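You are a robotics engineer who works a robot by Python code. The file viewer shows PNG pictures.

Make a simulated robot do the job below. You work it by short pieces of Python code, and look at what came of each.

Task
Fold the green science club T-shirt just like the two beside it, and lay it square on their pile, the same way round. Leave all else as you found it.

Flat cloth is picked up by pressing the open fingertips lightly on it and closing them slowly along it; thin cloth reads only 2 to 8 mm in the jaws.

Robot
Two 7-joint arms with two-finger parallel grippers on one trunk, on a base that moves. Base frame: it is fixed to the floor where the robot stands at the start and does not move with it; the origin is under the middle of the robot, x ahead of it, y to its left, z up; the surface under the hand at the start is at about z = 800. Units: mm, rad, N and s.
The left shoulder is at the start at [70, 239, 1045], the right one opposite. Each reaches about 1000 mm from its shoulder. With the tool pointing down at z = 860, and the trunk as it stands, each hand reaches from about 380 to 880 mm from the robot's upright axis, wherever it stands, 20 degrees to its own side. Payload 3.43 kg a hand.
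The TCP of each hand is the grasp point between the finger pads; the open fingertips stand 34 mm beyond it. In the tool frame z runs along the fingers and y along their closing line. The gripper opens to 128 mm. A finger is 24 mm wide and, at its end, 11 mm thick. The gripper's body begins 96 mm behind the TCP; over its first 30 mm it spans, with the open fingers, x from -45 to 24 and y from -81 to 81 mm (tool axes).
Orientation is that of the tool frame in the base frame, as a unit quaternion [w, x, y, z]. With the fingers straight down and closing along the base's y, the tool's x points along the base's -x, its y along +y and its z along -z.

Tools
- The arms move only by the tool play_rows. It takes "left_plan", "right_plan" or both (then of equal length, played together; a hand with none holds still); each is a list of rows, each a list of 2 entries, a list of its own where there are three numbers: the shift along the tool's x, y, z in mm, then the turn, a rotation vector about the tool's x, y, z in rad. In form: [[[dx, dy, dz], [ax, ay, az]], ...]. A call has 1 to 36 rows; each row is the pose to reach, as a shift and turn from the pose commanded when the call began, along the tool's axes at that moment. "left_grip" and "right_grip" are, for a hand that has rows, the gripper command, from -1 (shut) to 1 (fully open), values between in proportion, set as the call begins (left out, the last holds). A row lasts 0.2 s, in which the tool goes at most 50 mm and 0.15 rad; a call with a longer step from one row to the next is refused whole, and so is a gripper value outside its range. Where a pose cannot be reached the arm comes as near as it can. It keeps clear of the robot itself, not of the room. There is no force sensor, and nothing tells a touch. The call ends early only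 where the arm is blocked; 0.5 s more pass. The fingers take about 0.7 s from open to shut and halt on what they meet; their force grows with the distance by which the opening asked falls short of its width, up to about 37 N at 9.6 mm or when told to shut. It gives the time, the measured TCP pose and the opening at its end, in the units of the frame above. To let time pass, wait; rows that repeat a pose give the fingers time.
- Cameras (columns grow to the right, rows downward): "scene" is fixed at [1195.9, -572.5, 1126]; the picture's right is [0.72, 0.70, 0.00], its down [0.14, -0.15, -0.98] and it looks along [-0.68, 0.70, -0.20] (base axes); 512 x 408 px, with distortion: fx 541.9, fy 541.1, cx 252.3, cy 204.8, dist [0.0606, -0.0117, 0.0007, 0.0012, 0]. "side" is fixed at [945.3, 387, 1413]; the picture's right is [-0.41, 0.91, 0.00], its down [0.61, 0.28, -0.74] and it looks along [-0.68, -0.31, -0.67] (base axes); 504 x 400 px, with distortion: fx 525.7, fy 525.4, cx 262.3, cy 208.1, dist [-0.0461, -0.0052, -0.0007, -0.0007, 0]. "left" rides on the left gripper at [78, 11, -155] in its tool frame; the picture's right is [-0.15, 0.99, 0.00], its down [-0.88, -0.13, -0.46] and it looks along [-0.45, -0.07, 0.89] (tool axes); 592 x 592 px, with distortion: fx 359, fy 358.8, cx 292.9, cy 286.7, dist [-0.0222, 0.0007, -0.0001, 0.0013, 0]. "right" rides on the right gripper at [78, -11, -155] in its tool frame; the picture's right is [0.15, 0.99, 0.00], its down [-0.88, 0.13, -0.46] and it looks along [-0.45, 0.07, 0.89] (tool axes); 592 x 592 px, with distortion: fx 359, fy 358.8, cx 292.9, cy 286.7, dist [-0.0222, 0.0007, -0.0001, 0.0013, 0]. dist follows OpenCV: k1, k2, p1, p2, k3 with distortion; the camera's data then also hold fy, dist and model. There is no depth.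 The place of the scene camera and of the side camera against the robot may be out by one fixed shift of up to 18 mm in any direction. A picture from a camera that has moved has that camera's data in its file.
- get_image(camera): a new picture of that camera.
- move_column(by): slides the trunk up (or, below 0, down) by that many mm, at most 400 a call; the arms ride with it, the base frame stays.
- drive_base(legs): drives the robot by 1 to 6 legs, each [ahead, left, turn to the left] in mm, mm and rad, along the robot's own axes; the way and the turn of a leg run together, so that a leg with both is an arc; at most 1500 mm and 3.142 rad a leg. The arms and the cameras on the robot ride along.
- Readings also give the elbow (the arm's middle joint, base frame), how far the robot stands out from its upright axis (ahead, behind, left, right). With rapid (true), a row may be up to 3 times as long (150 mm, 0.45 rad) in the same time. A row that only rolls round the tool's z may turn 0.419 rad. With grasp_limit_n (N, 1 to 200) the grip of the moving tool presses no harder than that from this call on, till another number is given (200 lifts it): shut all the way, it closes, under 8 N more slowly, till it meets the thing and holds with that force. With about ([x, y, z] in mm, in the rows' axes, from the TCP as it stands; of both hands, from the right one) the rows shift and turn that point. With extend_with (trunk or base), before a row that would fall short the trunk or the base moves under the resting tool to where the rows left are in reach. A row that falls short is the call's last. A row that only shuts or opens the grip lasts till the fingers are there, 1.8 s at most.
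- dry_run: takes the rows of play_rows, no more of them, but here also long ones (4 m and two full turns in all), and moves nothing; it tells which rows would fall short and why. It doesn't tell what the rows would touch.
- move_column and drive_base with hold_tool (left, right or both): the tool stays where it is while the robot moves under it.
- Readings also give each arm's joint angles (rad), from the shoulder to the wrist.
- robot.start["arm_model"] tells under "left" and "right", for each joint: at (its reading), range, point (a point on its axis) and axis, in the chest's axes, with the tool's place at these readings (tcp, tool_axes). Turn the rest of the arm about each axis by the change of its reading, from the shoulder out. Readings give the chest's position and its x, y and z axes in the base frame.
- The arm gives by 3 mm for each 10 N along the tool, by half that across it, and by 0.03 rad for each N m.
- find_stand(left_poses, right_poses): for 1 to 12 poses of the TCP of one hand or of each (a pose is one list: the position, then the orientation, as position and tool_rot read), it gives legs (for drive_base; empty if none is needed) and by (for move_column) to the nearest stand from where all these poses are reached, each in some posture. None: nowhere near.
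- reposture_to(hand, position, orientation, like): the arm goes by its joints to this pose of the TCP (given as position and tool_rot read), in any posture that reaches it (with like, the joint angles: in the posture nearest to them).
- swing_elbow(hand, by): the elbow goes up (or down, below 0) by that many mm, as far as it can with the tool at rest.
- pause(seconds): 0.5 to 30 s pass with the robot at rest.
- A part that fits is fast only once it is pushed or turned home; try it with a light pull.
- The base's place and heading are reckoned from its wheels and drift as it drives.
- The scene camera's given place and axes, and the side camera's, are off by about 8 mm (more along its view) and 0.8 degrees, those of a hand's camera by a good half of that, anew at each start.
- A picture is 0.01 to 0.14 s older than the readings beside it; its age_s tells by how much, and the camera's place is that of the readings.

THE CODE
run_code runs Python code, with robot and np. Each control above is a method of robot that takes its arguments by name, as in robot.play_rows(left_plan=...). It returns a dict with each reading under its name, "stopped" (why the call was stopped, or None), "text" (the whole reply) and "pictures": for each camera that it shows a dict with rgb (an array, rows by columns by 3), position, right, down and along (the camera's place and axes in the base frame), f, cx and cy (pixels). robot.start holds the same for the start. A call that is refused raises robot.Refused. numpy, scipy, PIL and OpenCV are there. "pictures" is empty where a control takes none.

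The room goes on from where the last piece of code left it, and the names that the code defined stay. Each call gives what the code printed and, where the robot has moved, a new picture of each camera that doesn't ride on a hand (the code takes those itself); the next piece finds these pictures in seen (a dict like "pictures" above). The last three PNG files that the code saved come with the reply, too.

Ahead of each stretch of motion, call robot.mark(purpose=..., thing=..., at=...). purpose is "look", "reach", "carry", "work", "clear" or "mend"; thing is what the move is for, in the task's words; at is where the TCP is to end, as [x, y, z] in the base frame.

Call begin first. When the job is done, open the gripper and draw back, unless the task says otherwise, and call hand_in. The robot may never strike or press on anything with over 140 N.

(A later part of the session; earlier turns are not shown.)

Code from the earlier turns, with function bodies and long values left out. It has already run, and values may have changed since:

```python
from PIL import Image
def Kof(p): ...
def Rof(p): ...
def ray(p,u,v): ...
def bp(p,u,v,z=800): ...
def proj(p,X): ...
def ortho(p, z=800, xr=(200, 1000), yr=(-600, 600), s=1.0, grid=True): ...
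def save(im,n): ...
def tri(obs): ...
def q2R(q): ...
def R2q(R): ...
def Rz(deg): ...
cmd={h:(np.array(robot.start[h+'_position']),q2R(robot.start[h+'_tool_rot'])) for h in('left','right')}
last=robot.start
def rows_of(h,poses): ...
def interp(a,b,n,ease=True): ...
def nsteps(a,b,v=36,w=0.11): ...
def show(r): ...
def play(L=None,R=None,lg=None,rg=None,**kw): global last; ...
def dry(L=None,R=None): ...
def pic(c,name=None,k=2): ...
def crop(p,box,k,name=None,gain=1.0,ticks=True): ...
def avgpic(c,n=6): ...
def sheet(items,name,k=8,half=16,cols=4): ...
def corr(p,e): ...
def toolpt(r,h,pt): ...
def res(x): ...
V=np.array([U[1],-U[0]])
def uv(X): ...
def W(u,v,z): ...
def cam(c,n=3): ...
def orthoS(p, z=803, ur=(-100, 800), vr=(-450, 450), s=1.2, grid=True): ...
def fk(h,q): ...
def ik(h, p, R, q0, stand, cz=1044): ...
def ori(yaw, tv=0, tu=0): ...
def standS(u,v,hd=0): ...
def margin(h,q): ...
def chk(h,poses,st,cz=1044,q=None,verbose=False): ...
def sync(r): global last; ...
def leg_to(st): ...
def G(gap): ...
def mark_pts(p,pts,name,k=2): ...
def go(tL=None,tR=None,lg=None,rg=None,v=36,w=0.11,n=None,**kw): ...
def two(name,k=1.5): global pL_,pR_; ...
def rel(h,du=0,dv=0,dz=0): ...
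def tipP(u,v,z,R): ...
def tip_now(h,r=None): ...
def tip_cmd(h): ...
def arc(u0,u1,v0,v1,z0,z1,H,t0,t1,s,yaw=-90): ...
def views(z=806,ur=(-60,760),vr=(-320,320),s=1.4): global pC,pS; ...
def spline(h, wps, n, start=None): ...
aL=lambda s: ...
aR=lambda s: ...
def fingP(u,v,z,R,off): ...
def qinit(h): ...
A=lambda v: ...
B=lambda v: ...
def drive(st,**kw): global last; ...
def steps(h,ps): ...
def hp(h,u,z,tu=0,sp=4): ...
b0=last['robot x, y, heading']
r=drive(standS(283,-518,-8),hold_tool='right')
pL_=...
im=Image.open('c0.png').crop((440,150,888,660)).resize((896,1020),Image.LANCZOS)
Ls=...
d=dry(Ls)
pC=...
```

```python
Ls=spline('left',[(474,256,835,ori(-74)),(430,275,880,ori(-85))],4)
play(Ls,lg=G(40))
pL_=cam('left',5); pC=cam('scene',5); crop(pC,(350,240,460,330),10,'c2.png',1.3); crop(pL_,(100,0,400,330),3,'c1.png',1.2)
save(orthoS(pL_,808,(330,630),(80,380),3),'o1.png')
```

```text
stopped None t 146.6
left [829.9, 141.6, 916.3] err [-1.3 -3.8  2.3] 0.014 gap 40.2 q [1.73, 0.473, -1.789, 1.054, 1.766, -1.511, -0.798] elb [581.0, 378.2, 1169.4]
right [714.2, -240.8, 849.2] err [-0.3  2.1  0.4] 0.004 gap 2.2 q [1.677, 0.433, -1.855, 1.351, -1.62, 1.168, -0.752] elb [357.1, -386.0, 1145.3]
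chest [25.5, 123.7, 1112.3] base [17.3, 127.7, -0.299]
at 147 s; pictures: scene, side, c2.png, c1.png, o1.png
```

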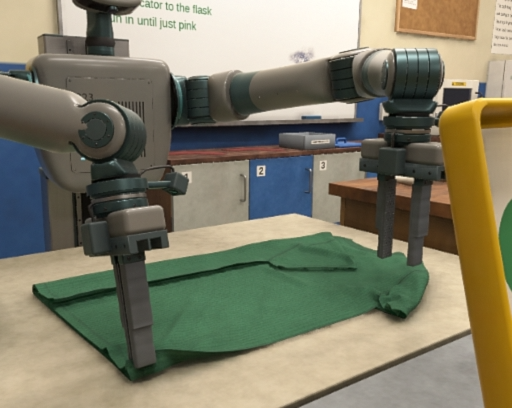

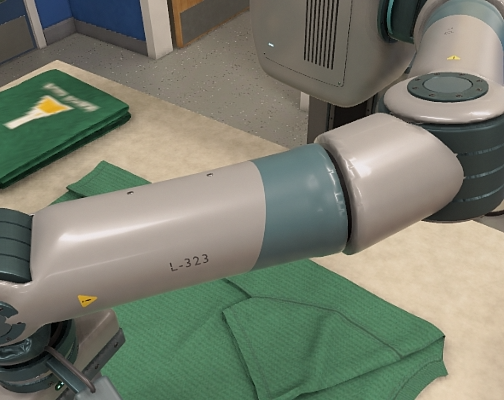

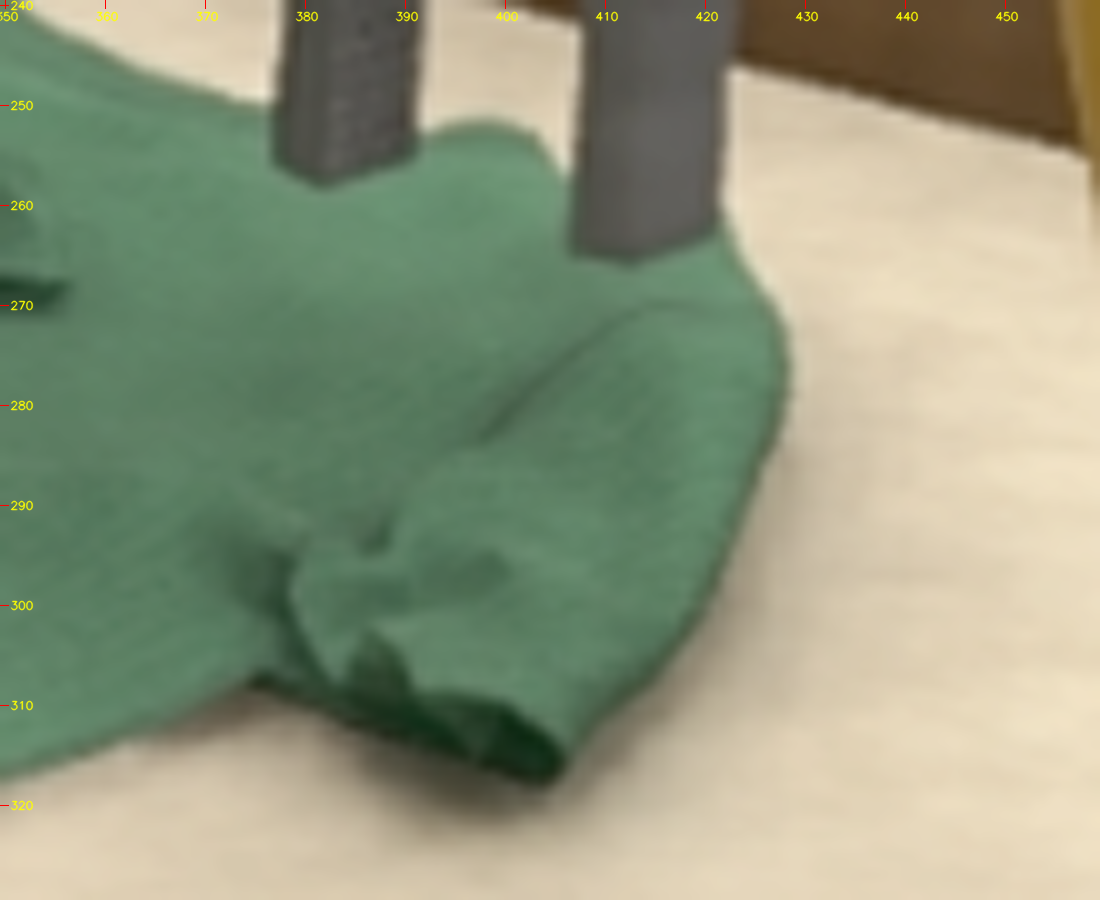

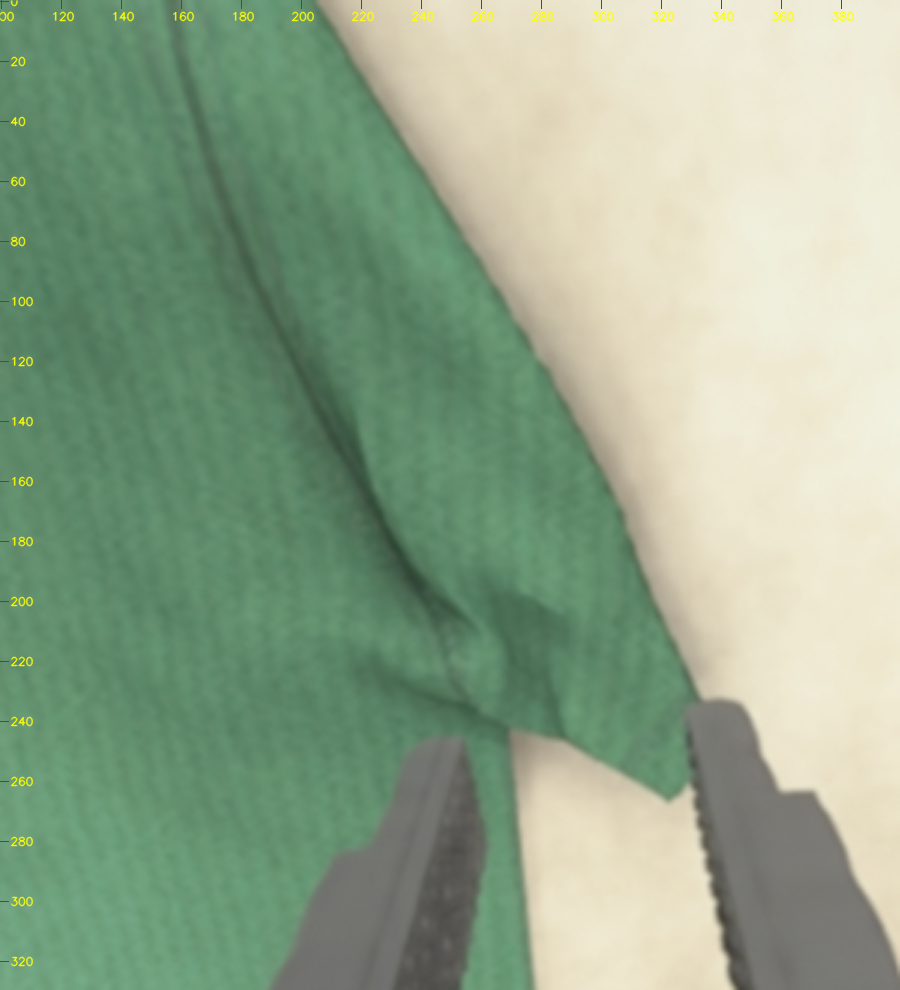

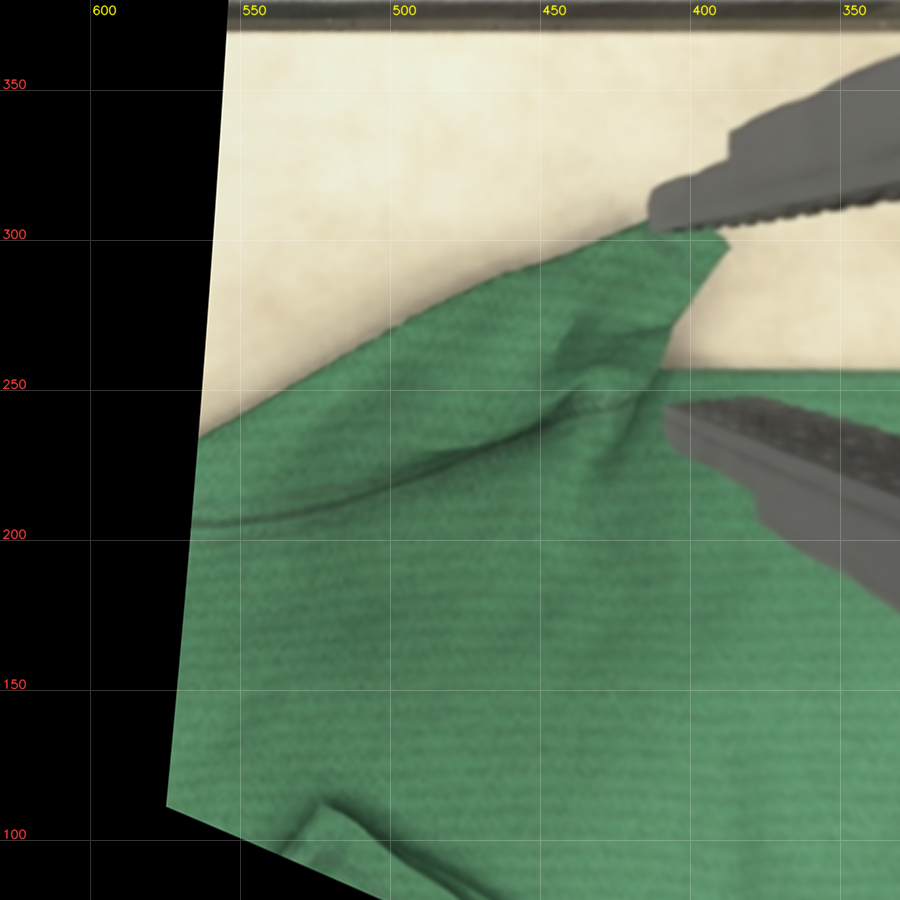

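```python
robot.mark(purpose='mend',thing='far sleeve of the green T-shirt',at=W(475,268,840).tolist())
Ls=spline('left',[(474,268,845,ori(-66)),(475,269,805,ori(-64))],6)
d=dry(Ls)
if 'every row' in d['text']:
    play(Ls); print(tip_now('left')); two('c0.png')
    for g in (28,16): go(rel('left',-2,-4,0),None,G(g),n=1)
    r=go(rel('left',-1.5,-3,0),None,-1,n=1)
    print(tip_now('left')); two('c1.png')
```

```text
every row is in reach
stopped None t 148.3
left [831.3, 186.2, 842.4] err [-1.2 -4.5  3.4] 0.015 gap 40.2 q [1.646, 0.56, -1.831, 1.115, 1.731, -1.396, -0.461] elb [577.9, 414.8, 1135.5]
right [714.1, -240.9, 849.4] err [-0.4  2.   0.6] 0.004 gap 2.2 q [1.677, 0.433, -1.855, 1.351, -1.62, 1.168, -0.752] elb [357.1, -386.0, 1145.3]
chest [25.3, 123.7, 1112.5] base [17.4, 127.7, -0.299]
[470.1 268.4 808.4]
stopped None t 149.1
left [827.1, 186.0, 842.5] err [-1.1 -3.4  3.5] 0.012 gap 27.9 q [1.649, 0.565, -1.834, 1.141, 1.721, -1.393, -0.44] elb [580.5, 415.0, 1136.0]
right [714.2, -241.0, 849.2] err [-0.3  1.9  0.4] 0.004 gap 2.2 q [1.677, 0.433, -1.855, 1.349, -1.62, 1.168, -0.752] elb [357.1, -386.0, 1145.3]
chest [25.4, 123.7, 1112.5] base [17.3, 127.7, -0.299]
stopped None t 149.9
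left [823.5, 184.8, 841.2] err [-0.5 -3.3  2.2] 0.012 gap 14.9 q [1.651, 0.572, -1.834, 1.162, 1.719, -1.393, -0.426] elb [577.6, 420.8, 1134.0]
right [714.2, -241.0, 849.3] err [-0.3  1.9  0.5] 0.004 gap 2.2 q [1.677, 0.431, -1.855, 1.349, -1.62, 1.168, -0.754] elb [357.1, -386.0, 1145.3]
chest [25.4, 123.7, 1112.5] base [17.3, 127.7, -0.299]
stopped None t 150.7
left [818.7, 184.6, 841.2] err [-2.1 -2.5  2.2] 0.014 gap 2.4 q [1.651, 0.574, -1.833, 1.176, 1.717, -1.393, -0.414] elb [576.7, 422.1, 1136.9]
right [714.2, -241.0, 849.3] err [-0.3  1.9  0.5] 0.004 gap 2.2 q [1.677, 0.431, -1.855, 1.349, -1.62, 1.168, -0.754] elb [357.1, -386.0, 1145.3]
chest [25.4, 123.7, 1112.5] base [17.3, 127.7, -0.299]
[466.8 256.2 807.2]
at 151 s; pictures: scene, side, c0.png, c1.png
```

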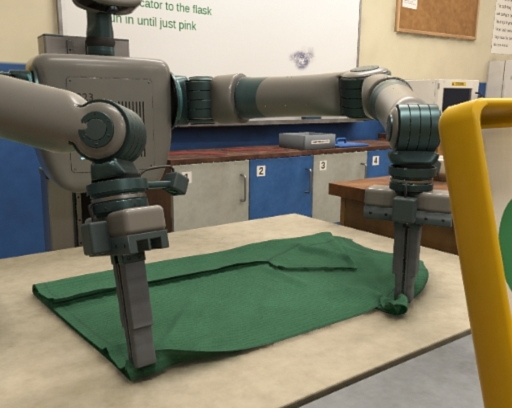

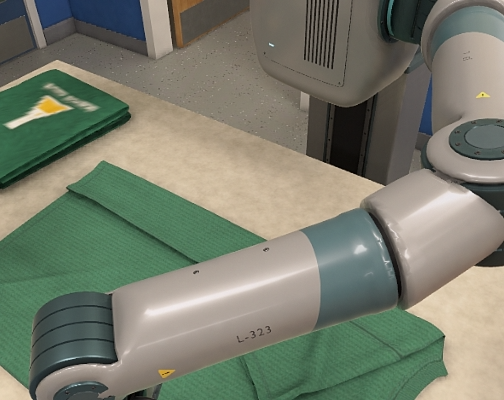

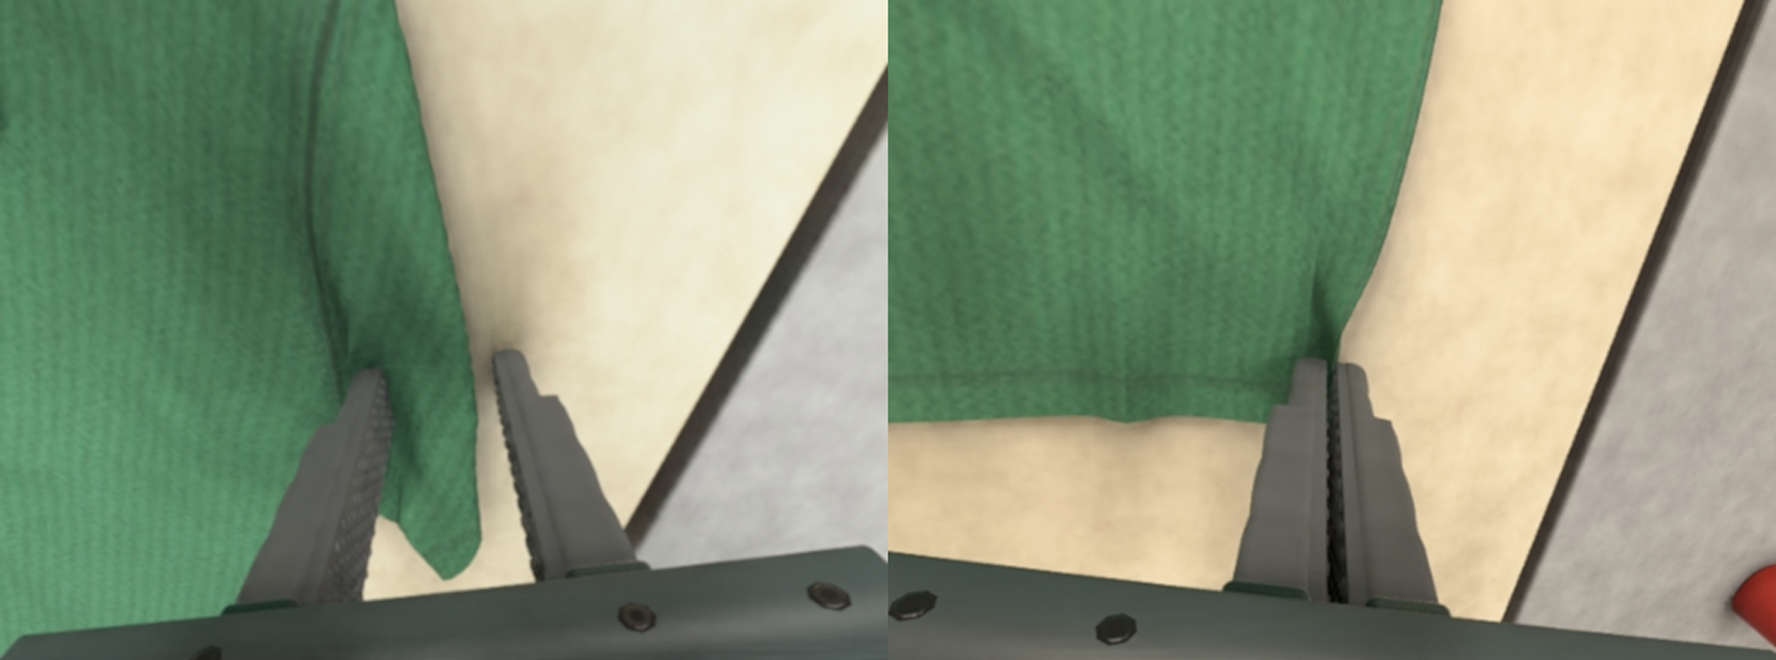

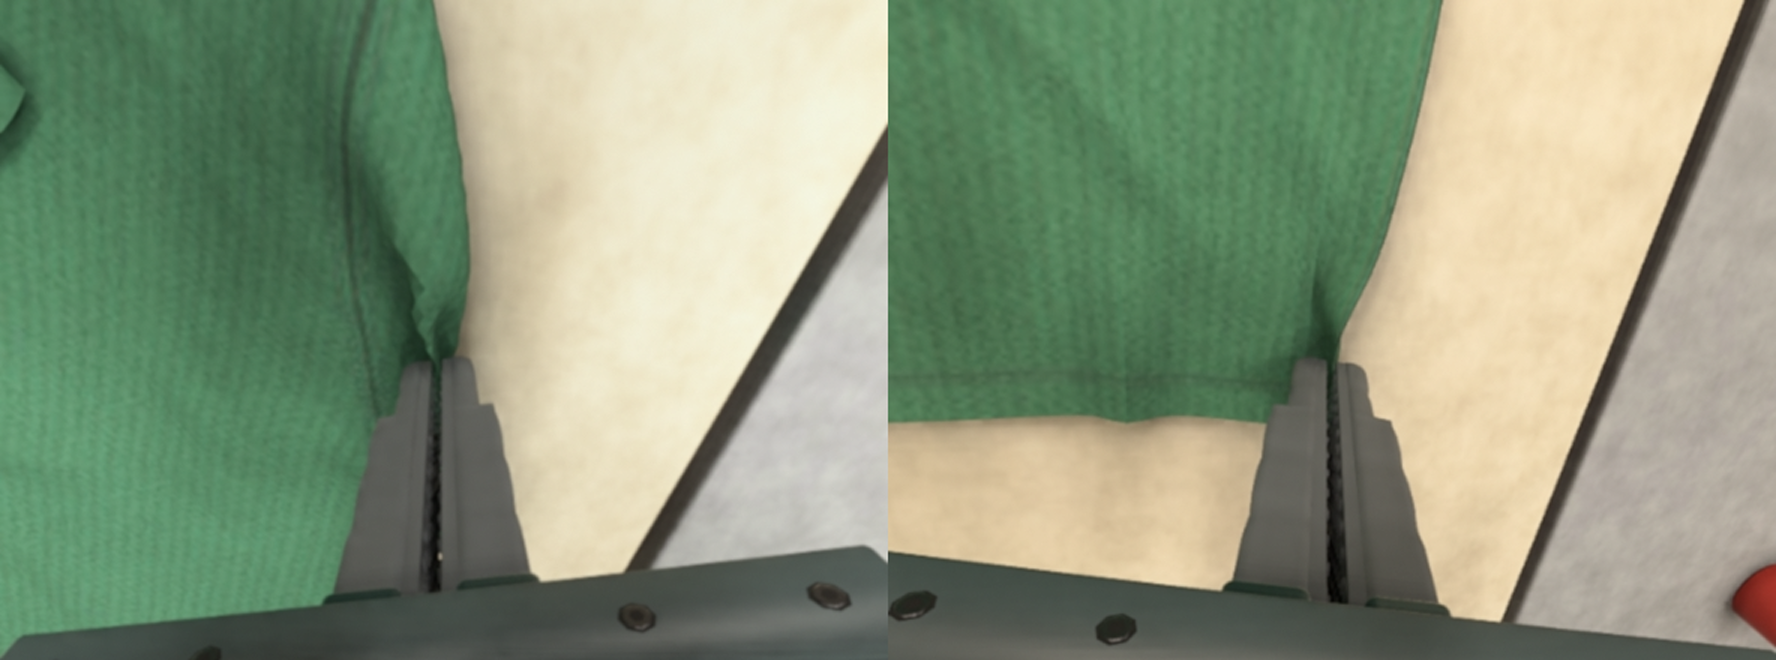

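```python
robot.mark(purpose='work',thing='far side of the green T-shirt',at=W(470,52,855).tolist())
def arc2(u0,u1,v0,v1,z0,z1,H,t0,t1,y0,y1,s):
    th=np.pi*s; f=(1-np.cos(th))/2
    return tipP(u0+(u1-u0)*f,v0+(v1-v0)*f,z0+(z1-z0)*s+H*np.sin(th),ori(y0+(y1-y0)*s,t0+(t1-t0)*s))
print(tip_cmd('left'),tip_cmd('right'))
ss=np.linspace(0,1,17)[1:]
Ls=[arc2(470,474,257,54,805,822,92,0,15,-64,-110,s) for s in ss]; Rs=[arc2(28,28,231,58,816,816,78,15,30,-90,-90,s) for s in ss]
print(steps('left',Ls),steps('right',Rs)); d=dry(Ls,Rs)
if 'every row' in d['text']:
    play(Ls,Rs)
    two('c1.png'); views(810,(-60,720),(-220,220),1.6); crop(pC,(10,200,450,370),3,'c2.png',1.3)
```

```text
[469.5 258.  805. ] [ 28. 231. 816.]
(np.float64(20.6), 0.053) (np.float64(17.5), 0.016)
every row is in reach
stopped None t 155.2
left [610.1, 224.7, 857.0] err [-1.4 -1.   2.2] 0.011 gap 2.4 q [1.773, 0.942, -1.908, 2.232, 1.292, -1.319, -0.454] elb [511.3, 564.7, 1157.8]
right [534.6, -212.1, 846.3] err [-1.   1.7  0.9] 0.01 gap 2.2 q [1.703, 0.738, -1.93, 2.218, -2.206, 1.22, -0.052] elb [258.9, -476.4, 1146.6]
chest [24.6, 124.3, 1110.4] base [17.3, 127.7, -0.299]
at 155 s; pictures: scene, side, c1.png, o1.png, c2.png
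```

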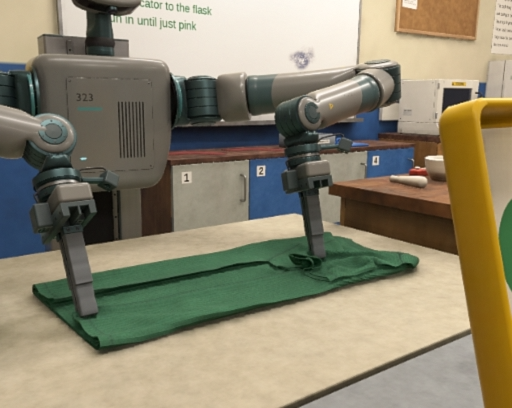

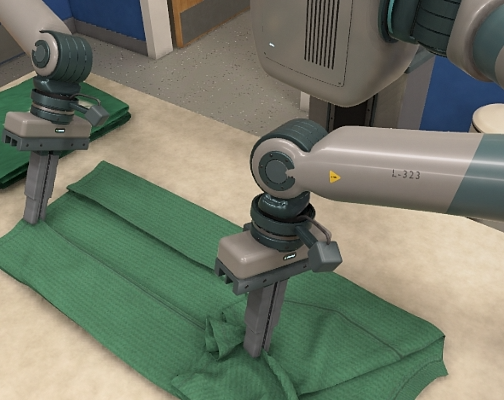

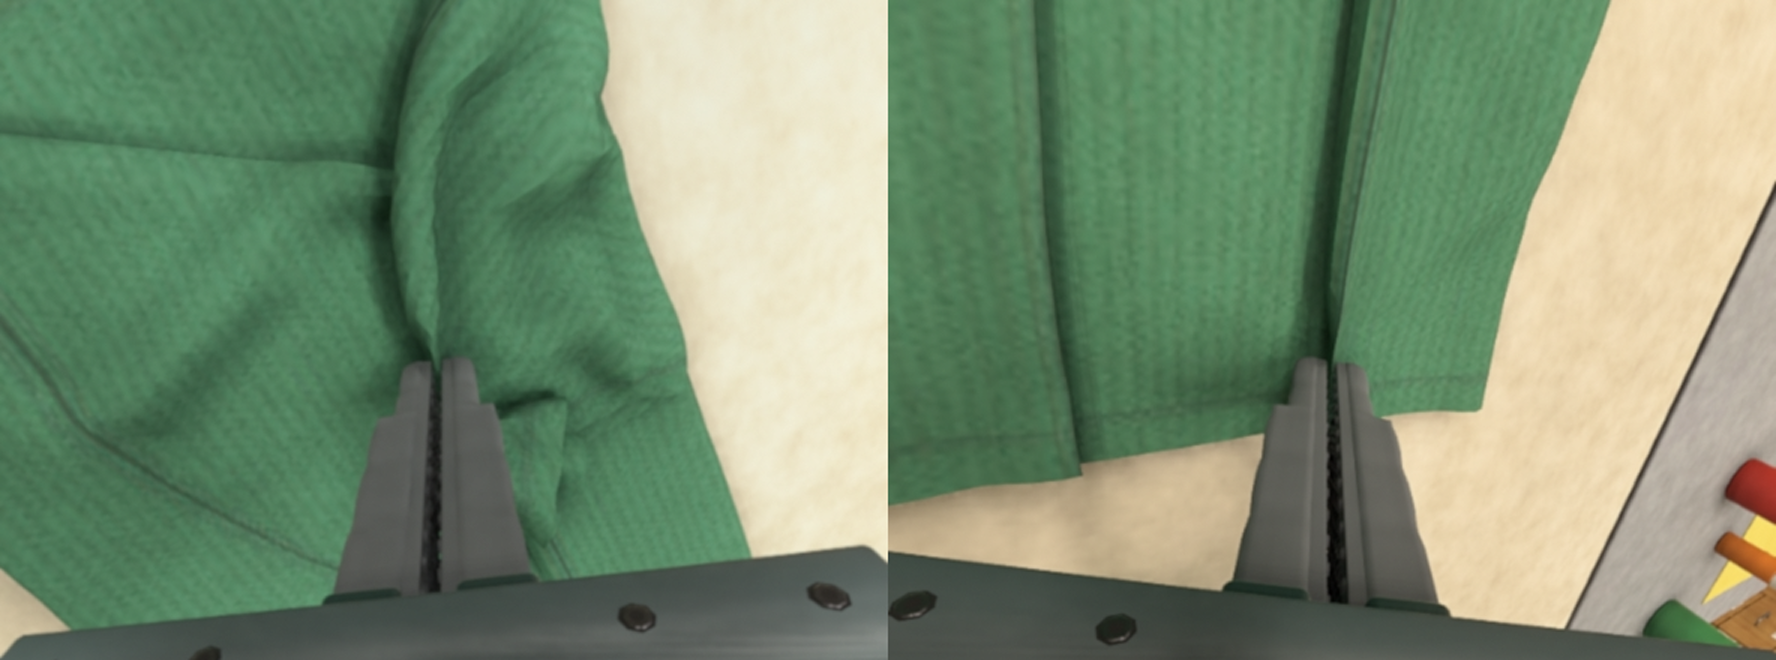

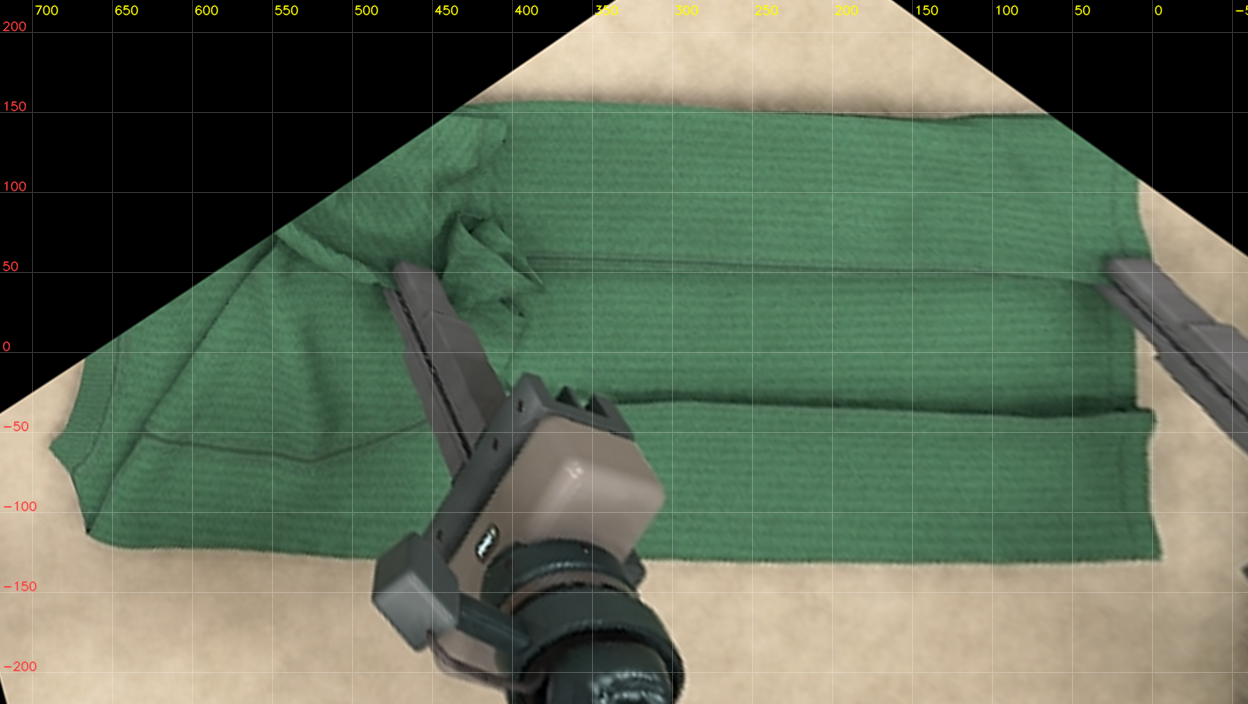

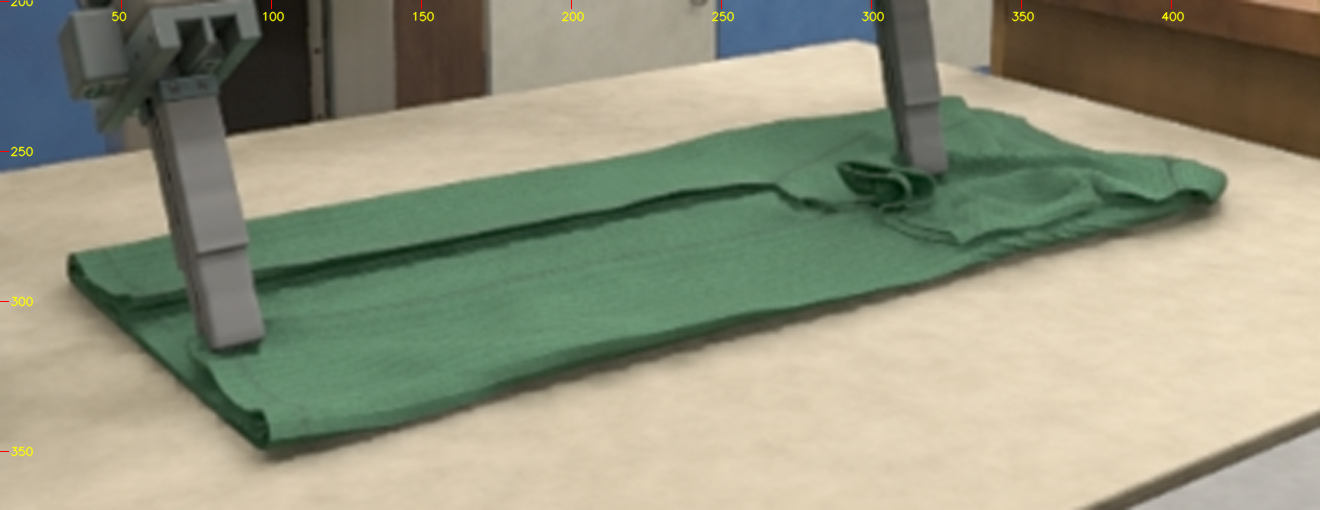

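```python
go(rel('left',0,-10,0),rel('right',-2,-5,0),n=2)
a=cmd['left']
Ls=[a,rel('left',0,0,4)]+spline('left',[(474,50,860,ori(-110,8)),(440,125,880,ori(-108,0))],6,start=rel('left',0,0,4))
robot.mark(purpose='mend',thing='far sleeve of the green T-shirt',at=W(440,135,850).tolist())
play(Ls,lg=G(34))
pL_=cam('left',5); pC=cam('scene',5); crop(pC,(270,220,430,310),7,'c2.png',1.3); crop(pL_,(60,0,420,330),3,'c1.png',1.2)
save(orthoS(pL_,815,(330,630),(-50,250),3),'o1.png')
```

```text
stopped None t 156.0
left [601.3, 225.6, 856.2] err [-0.3 -1.7  1.4] 0.011 gap 2.4 q [1.772, 0.949, -1.906, 2.262, 1.283, -1.326, -0.431] elb [513.8, 570.0, 1157.2]
right [530.8, -214.8, 844.2] err [ 0.4  0.2 -1.2] 0.01 gap 2.2 q [1.702, 0.749, -1.932, 2.232, -2.213, 1.225, -0.049] elb [259.3, -478.8, 1142.5]
chest [24.5, 124.4, 1110.4] base [17.3, 127.7, -0.299]
stopped None t 158.6
left [683.2, 177.1, 916.9] err [-1.6 -2.2  2.9] 0.012 gap 34.1 q [1.822, 0.738, -1.826, 1.744, 1.74, -1.454, -0.789] elb [551.8, 490.9, 1187.4]
right [530.7, -214.6, 844.6] err [ 0.3  0.4 -0.8] 0.01 gap 2.2 q [1.703, 0.749, -1.93, 2.236, -2.213, 1.227, -0.047] elb [253.8, -478.4, 1145.8]
chest [24.9, 124.1, 1110.1] base [17.3, 127.7, -0.299]
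at 159 s; pictures: scene, side, c2.png, c1.png, o1.png
```

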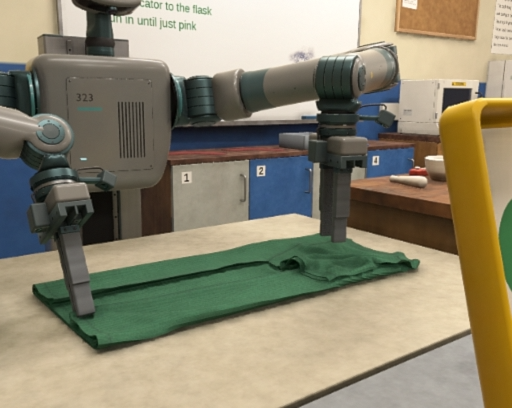

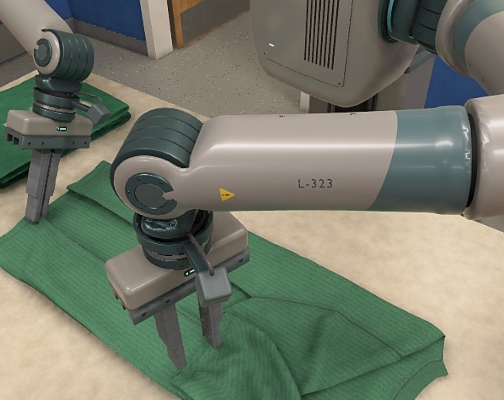

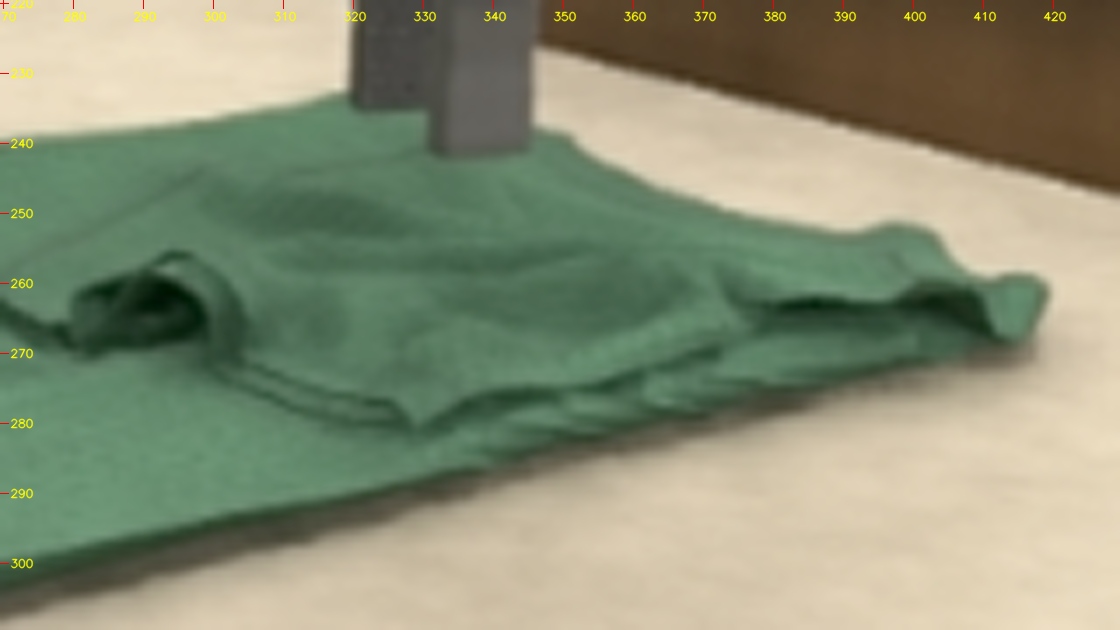

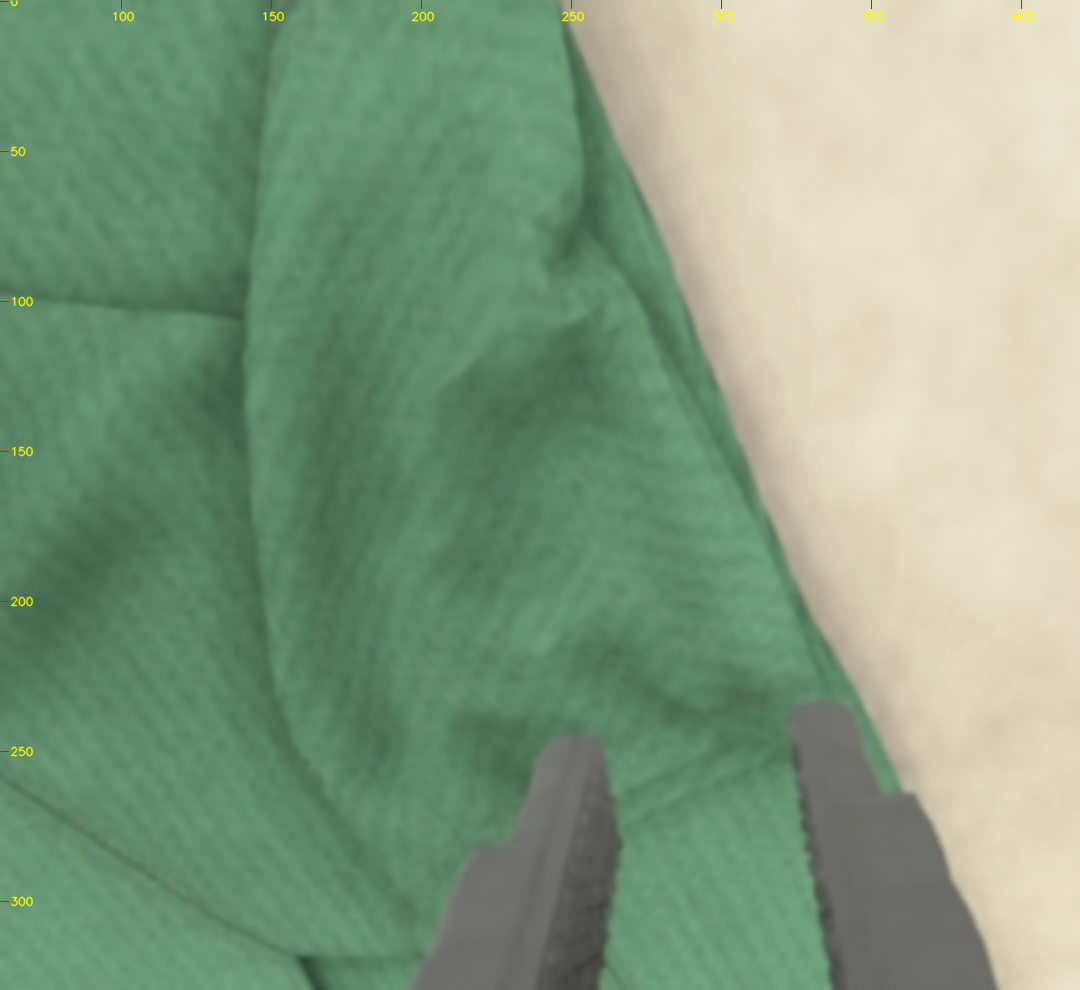

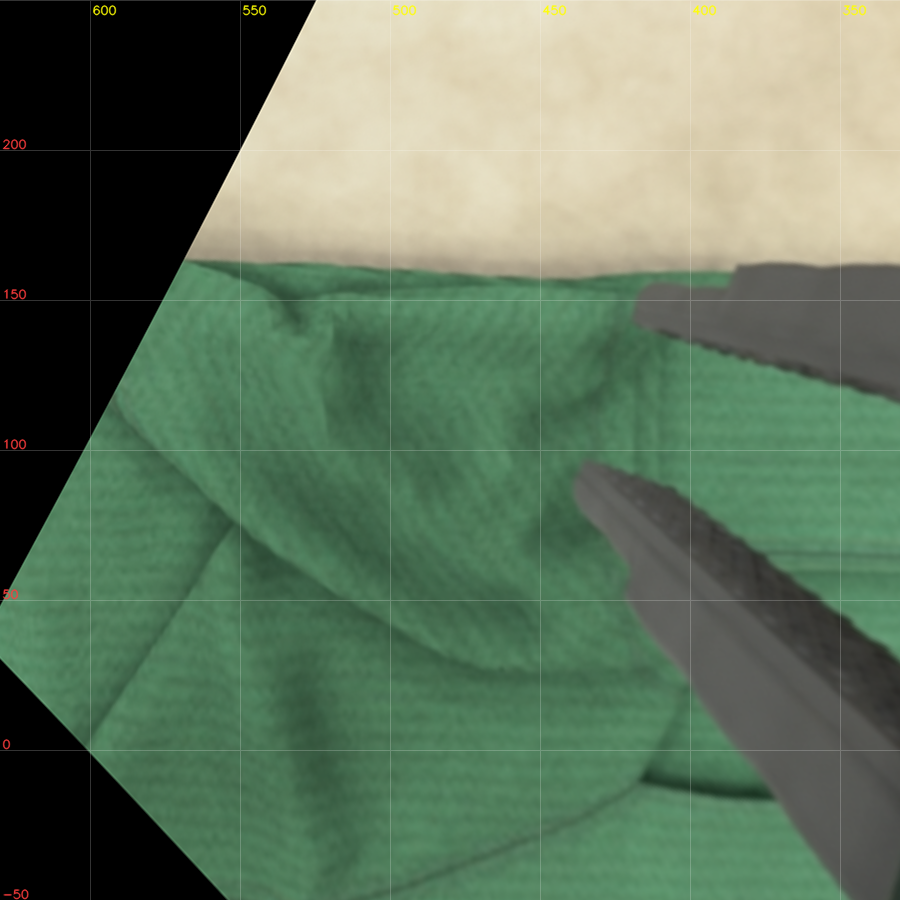

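```python
def at_v(p,u,v,vv):
    d=ray(p,u,v); o=np.array(p['position']); t=(vv-uv(o)[1])/(d[:2]@V); X=o+t*d; return np.r_[uv(X),X[2]].round(1)
for vv in (148,153):
    print(vv,'tip',at_v(pC,329,280.5,vv),'edge',[at_v(pC,a,b,vv) for a,b in((335,277),(342,275),(350,275),(360,272))])
print('flap fold bottom',[at_v(pC,a,b,152) for a,b in((300,294),(340,286),(360,281))])
# compare the left hand's reading with the scene camera
print(proj(pC,[toolpt(last,'left',[0,22.5,34]),toolpt(last,'left',[0,-22.5,34])]),tip_now('left'))
```

```text
148 tip [408.4 148.  818.1] edge [array([422.5, 148. , 821.6]), array([439.5, 148. , 821.9]), array([459.6, 148. , 818.1]), array([485. , 148. , 818.8])]
153 tip [403.3 153.  820.5] edge [array([417.3, 153. , 824. ]), array([434.1, 153. , 824.3]), array([454. , 153. , 820.5]), array([479.3, 153. , 821.2])]
flap fold bottom [array([339.4, 152. , 810.1]), array([431.4, 152. , 804.8]), array([481.6, 152. , 803.9])]
[[338.343 241.215]
 [326.604 234.827]] [437.4 123.7 882.9]
at 159 s; pictures: none, as the robot has not moved
```

```python
play(L=spline('left',[(431,144,850,ori(-92)),(431,145,814.5,ori(-90))],5)); print(tip_now('left'))
two('c0.png')
for g in (22,10): go(rel('left',0,-2,0),None,G(g),n=1)
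r=go(rel('left',0,-1,0),None,-1,n=1)
if r['left_finger_gap']>0.8:
    play(L=spline('left',[(436,132,842,ori(-94))],2))
two('c1.png'); pC=cam('scene'); crop(pC,(270,220,430,310),7,'c2.png',1.3)
```

```text
stopped None t 160.1
left [702.5, 164.9, 849.9] err [-0.6 -2.3  1.4] 0.013 gap 34.1 q [1.733, 0.688, -1.881, 1.67, 1.67, -1.351, -0.496] elb [562.0, 467.8, 1156.7]
right [530.7, -214.7, 844.5] err [ 0.3  0.3 -0.9] 0.01 gap 2.2 q [1.702, 0.749, -1.93, 2.234, -2.213, 1.227, -0.047] elb [253.8, -478.4, 1145.8]
chest [25.0, 124.0, 1110.5] base [17.3, 127.7, -0.299]
[428.6 144.9 815.9]
stopped None t 160.8
left [700.0, 165.4, 851.6] err [-1.1 -2.2  3.1] 0.013 gap 22.4 q [1.733, 0.689, -1.881, 1.676, 1.67, -1.351, -0.494] elb [565.4, 470.8, 1160.1]
right [530.9, -214.9, 844.4] err [ 0.5  0.1 -1. ] 0.01 gap 2.2 q [1.702, 0.749, -1.93, 2.234, -2.213, 1.225, -0.047] elb [253.8, -478.4, 1145.8]
chest [25.1, 123.9, 1110.5] base [17.3, 127.7, -0.299]
stopped None t 161.6
left [698.0, 165.5, 850.4] err [-1.1 -2.4  1.9] 0.015 gap 10.6 q [1.733, 0.693, -1.881, 1.686, 1.669, -1.351, -0.487] elb [560.3, 469.9, 1159.2]
right [530.9, -214.9, 844.4] err [ 0.5  0.1 -1. ] 0.01 gap 2.2 q [1.702, 0.749, -1.93, 2.234, -2.213, 1.225, -0.047] elb [253.8, -478.4, 1145.8]
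chest [25.1, 123.9, 1110.5] base [17.3, 127.7, -0.299]
stopped None t 166.8
left [697.5, 165.2, 851.5] err [-0.6 -2.8  3. ] 0.014 gap 2.8 q [1.733, 0.695, -1.881, 1.689, 1.67, -1.351, -0.485] elb [561.3, 472.9, 1157.7]
right [530.9, -214.8, 844.4] err [ 0.5  0.2 -1. ] 0.01 gap 2.2 q [1.702, 0.749, -1.93, 2.234, -2.213, 1.225, -0.047] elb [253.8, -478.4, 1145.8]
chest [25.1, 123.9, 1110.5] base [17.3, 127.7, -0.299]
stopped None t 167.8
left [689.6, 171.4, 877.9] err [-1.4 -2.9  1.9] 0.014 gap 2.8 q [1.77, 0.721, -1.855, 1.724, 1.693, -1.393, -0.545] elb [556.1, 479.0, 1169.3]
right [531.0, -215.0, 844.3] err [ 0.6 -0.  -1.1] 0.01 gap 2.2 q [1.702, 0.749, -1.93, 2.234, -2.213, 1.225, -0.047] elb [253.8, -478.4, 1145.8]
chest [25.1, 123.9, 1110.5] base [17.3, 127.7, -0.299]
at 168 s; pictures: scene, side, c0.png, c1.png, c2.png
```

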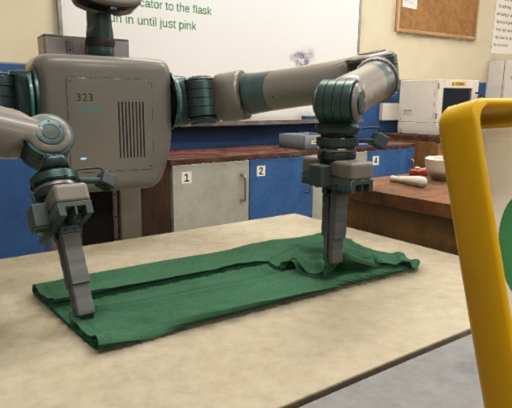

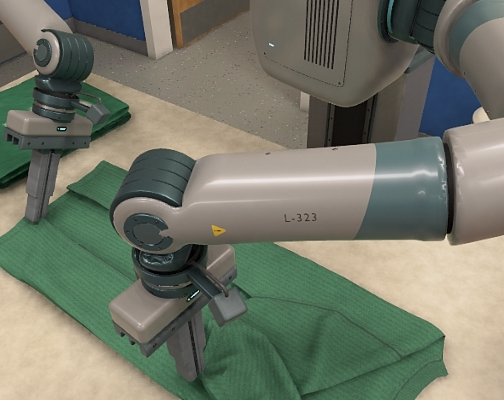

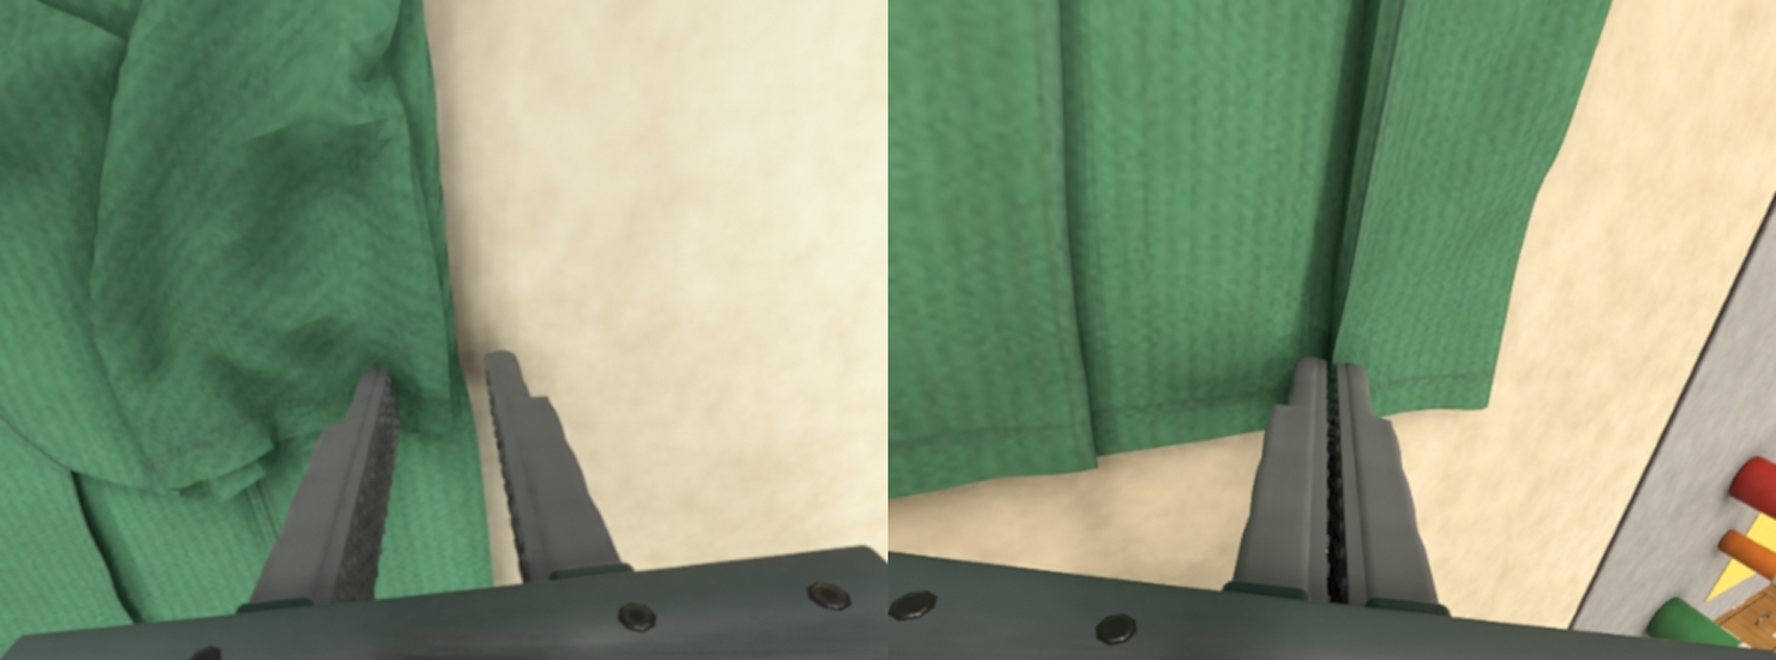

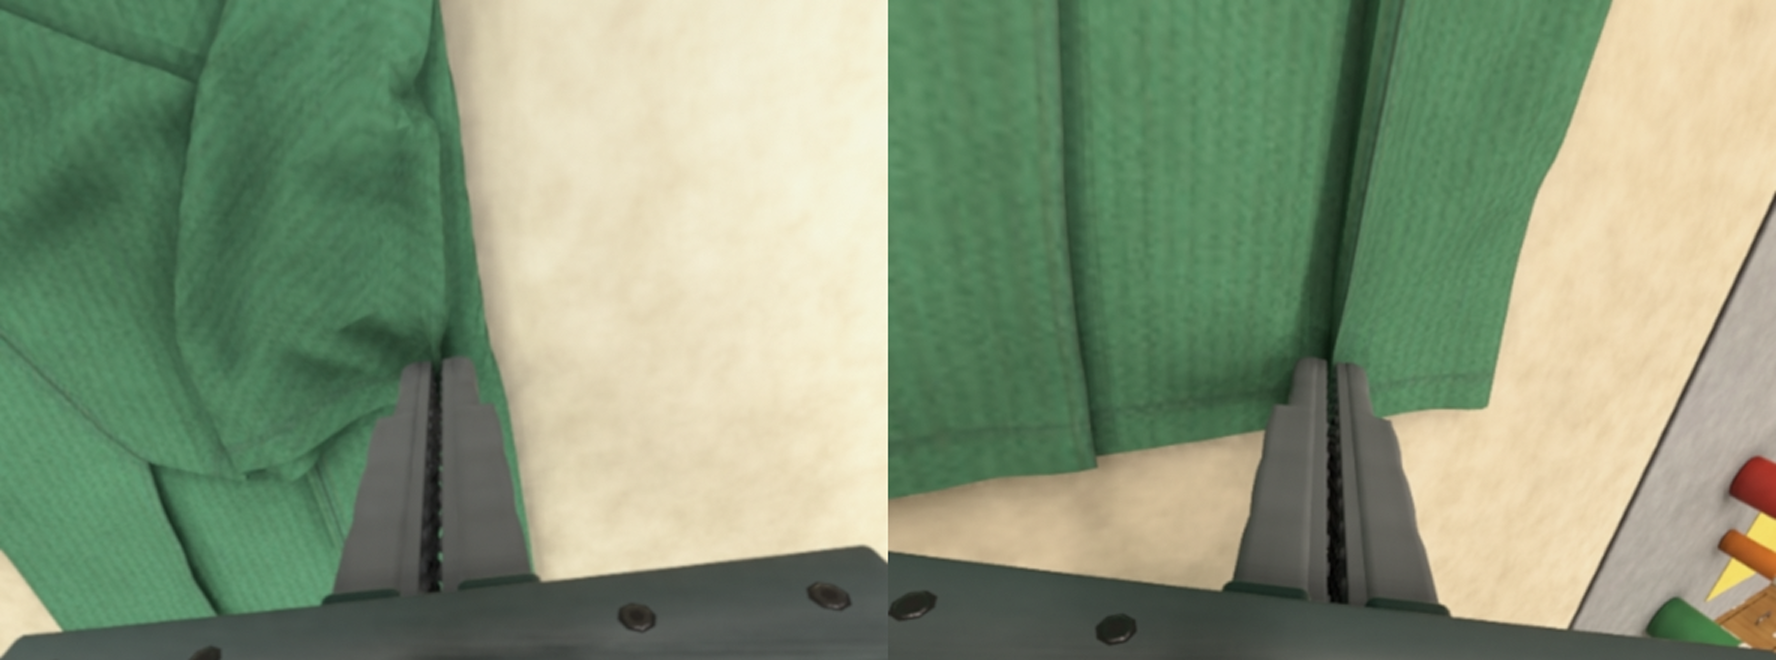

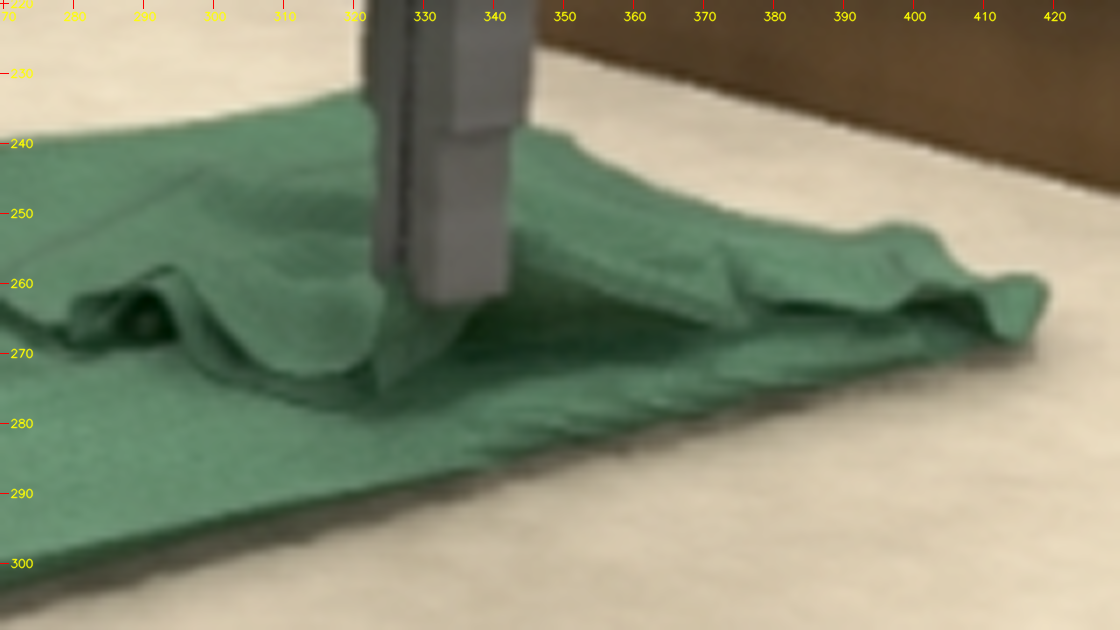

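```python
Ls=spline('left',[(455,95,895,ori(-105)),(490,30,915,ori(-122)),(522,-25,875,ori(-138)),(537,-46,826,ori(-146))],12)
print(steps('left',Ls)); d=dry(Ls)
if 'every row' in d['text']:
    play(Ls)
    two('c1.png'); views(810,(-60,720),(-220,220),1.6); crop(pC,(220,200,450,320),5,'c2.png',1.3)
```

```text
(np.float64(26.1), 0.096)
every row is in reach
stopped None t 170.7
left [532.4, 302.6, 861.4] err [0.8 0.  1.4] 0.012 gap 2.7 q [1.808, 1.136, -1.897, 2.327, 1.566, -1.417, -1.248] elb [463.9, 631.9, 1148.5]
right [530.9, -214.4, 844.3] err [ 0.5  0.6 -1.1] 0.01 gap 2.2 q [1.716, 0.745, -1.944, 2.232, -2.21, 1.216, -0.044] elb [257.3, -476.3, 1146.7]
chest [23.7, 123.9, 1112.5] base [17.3, 127.7, -0.299]
at 171 s; pictures: scene, side, c1.png, o1.png, c2.png
```

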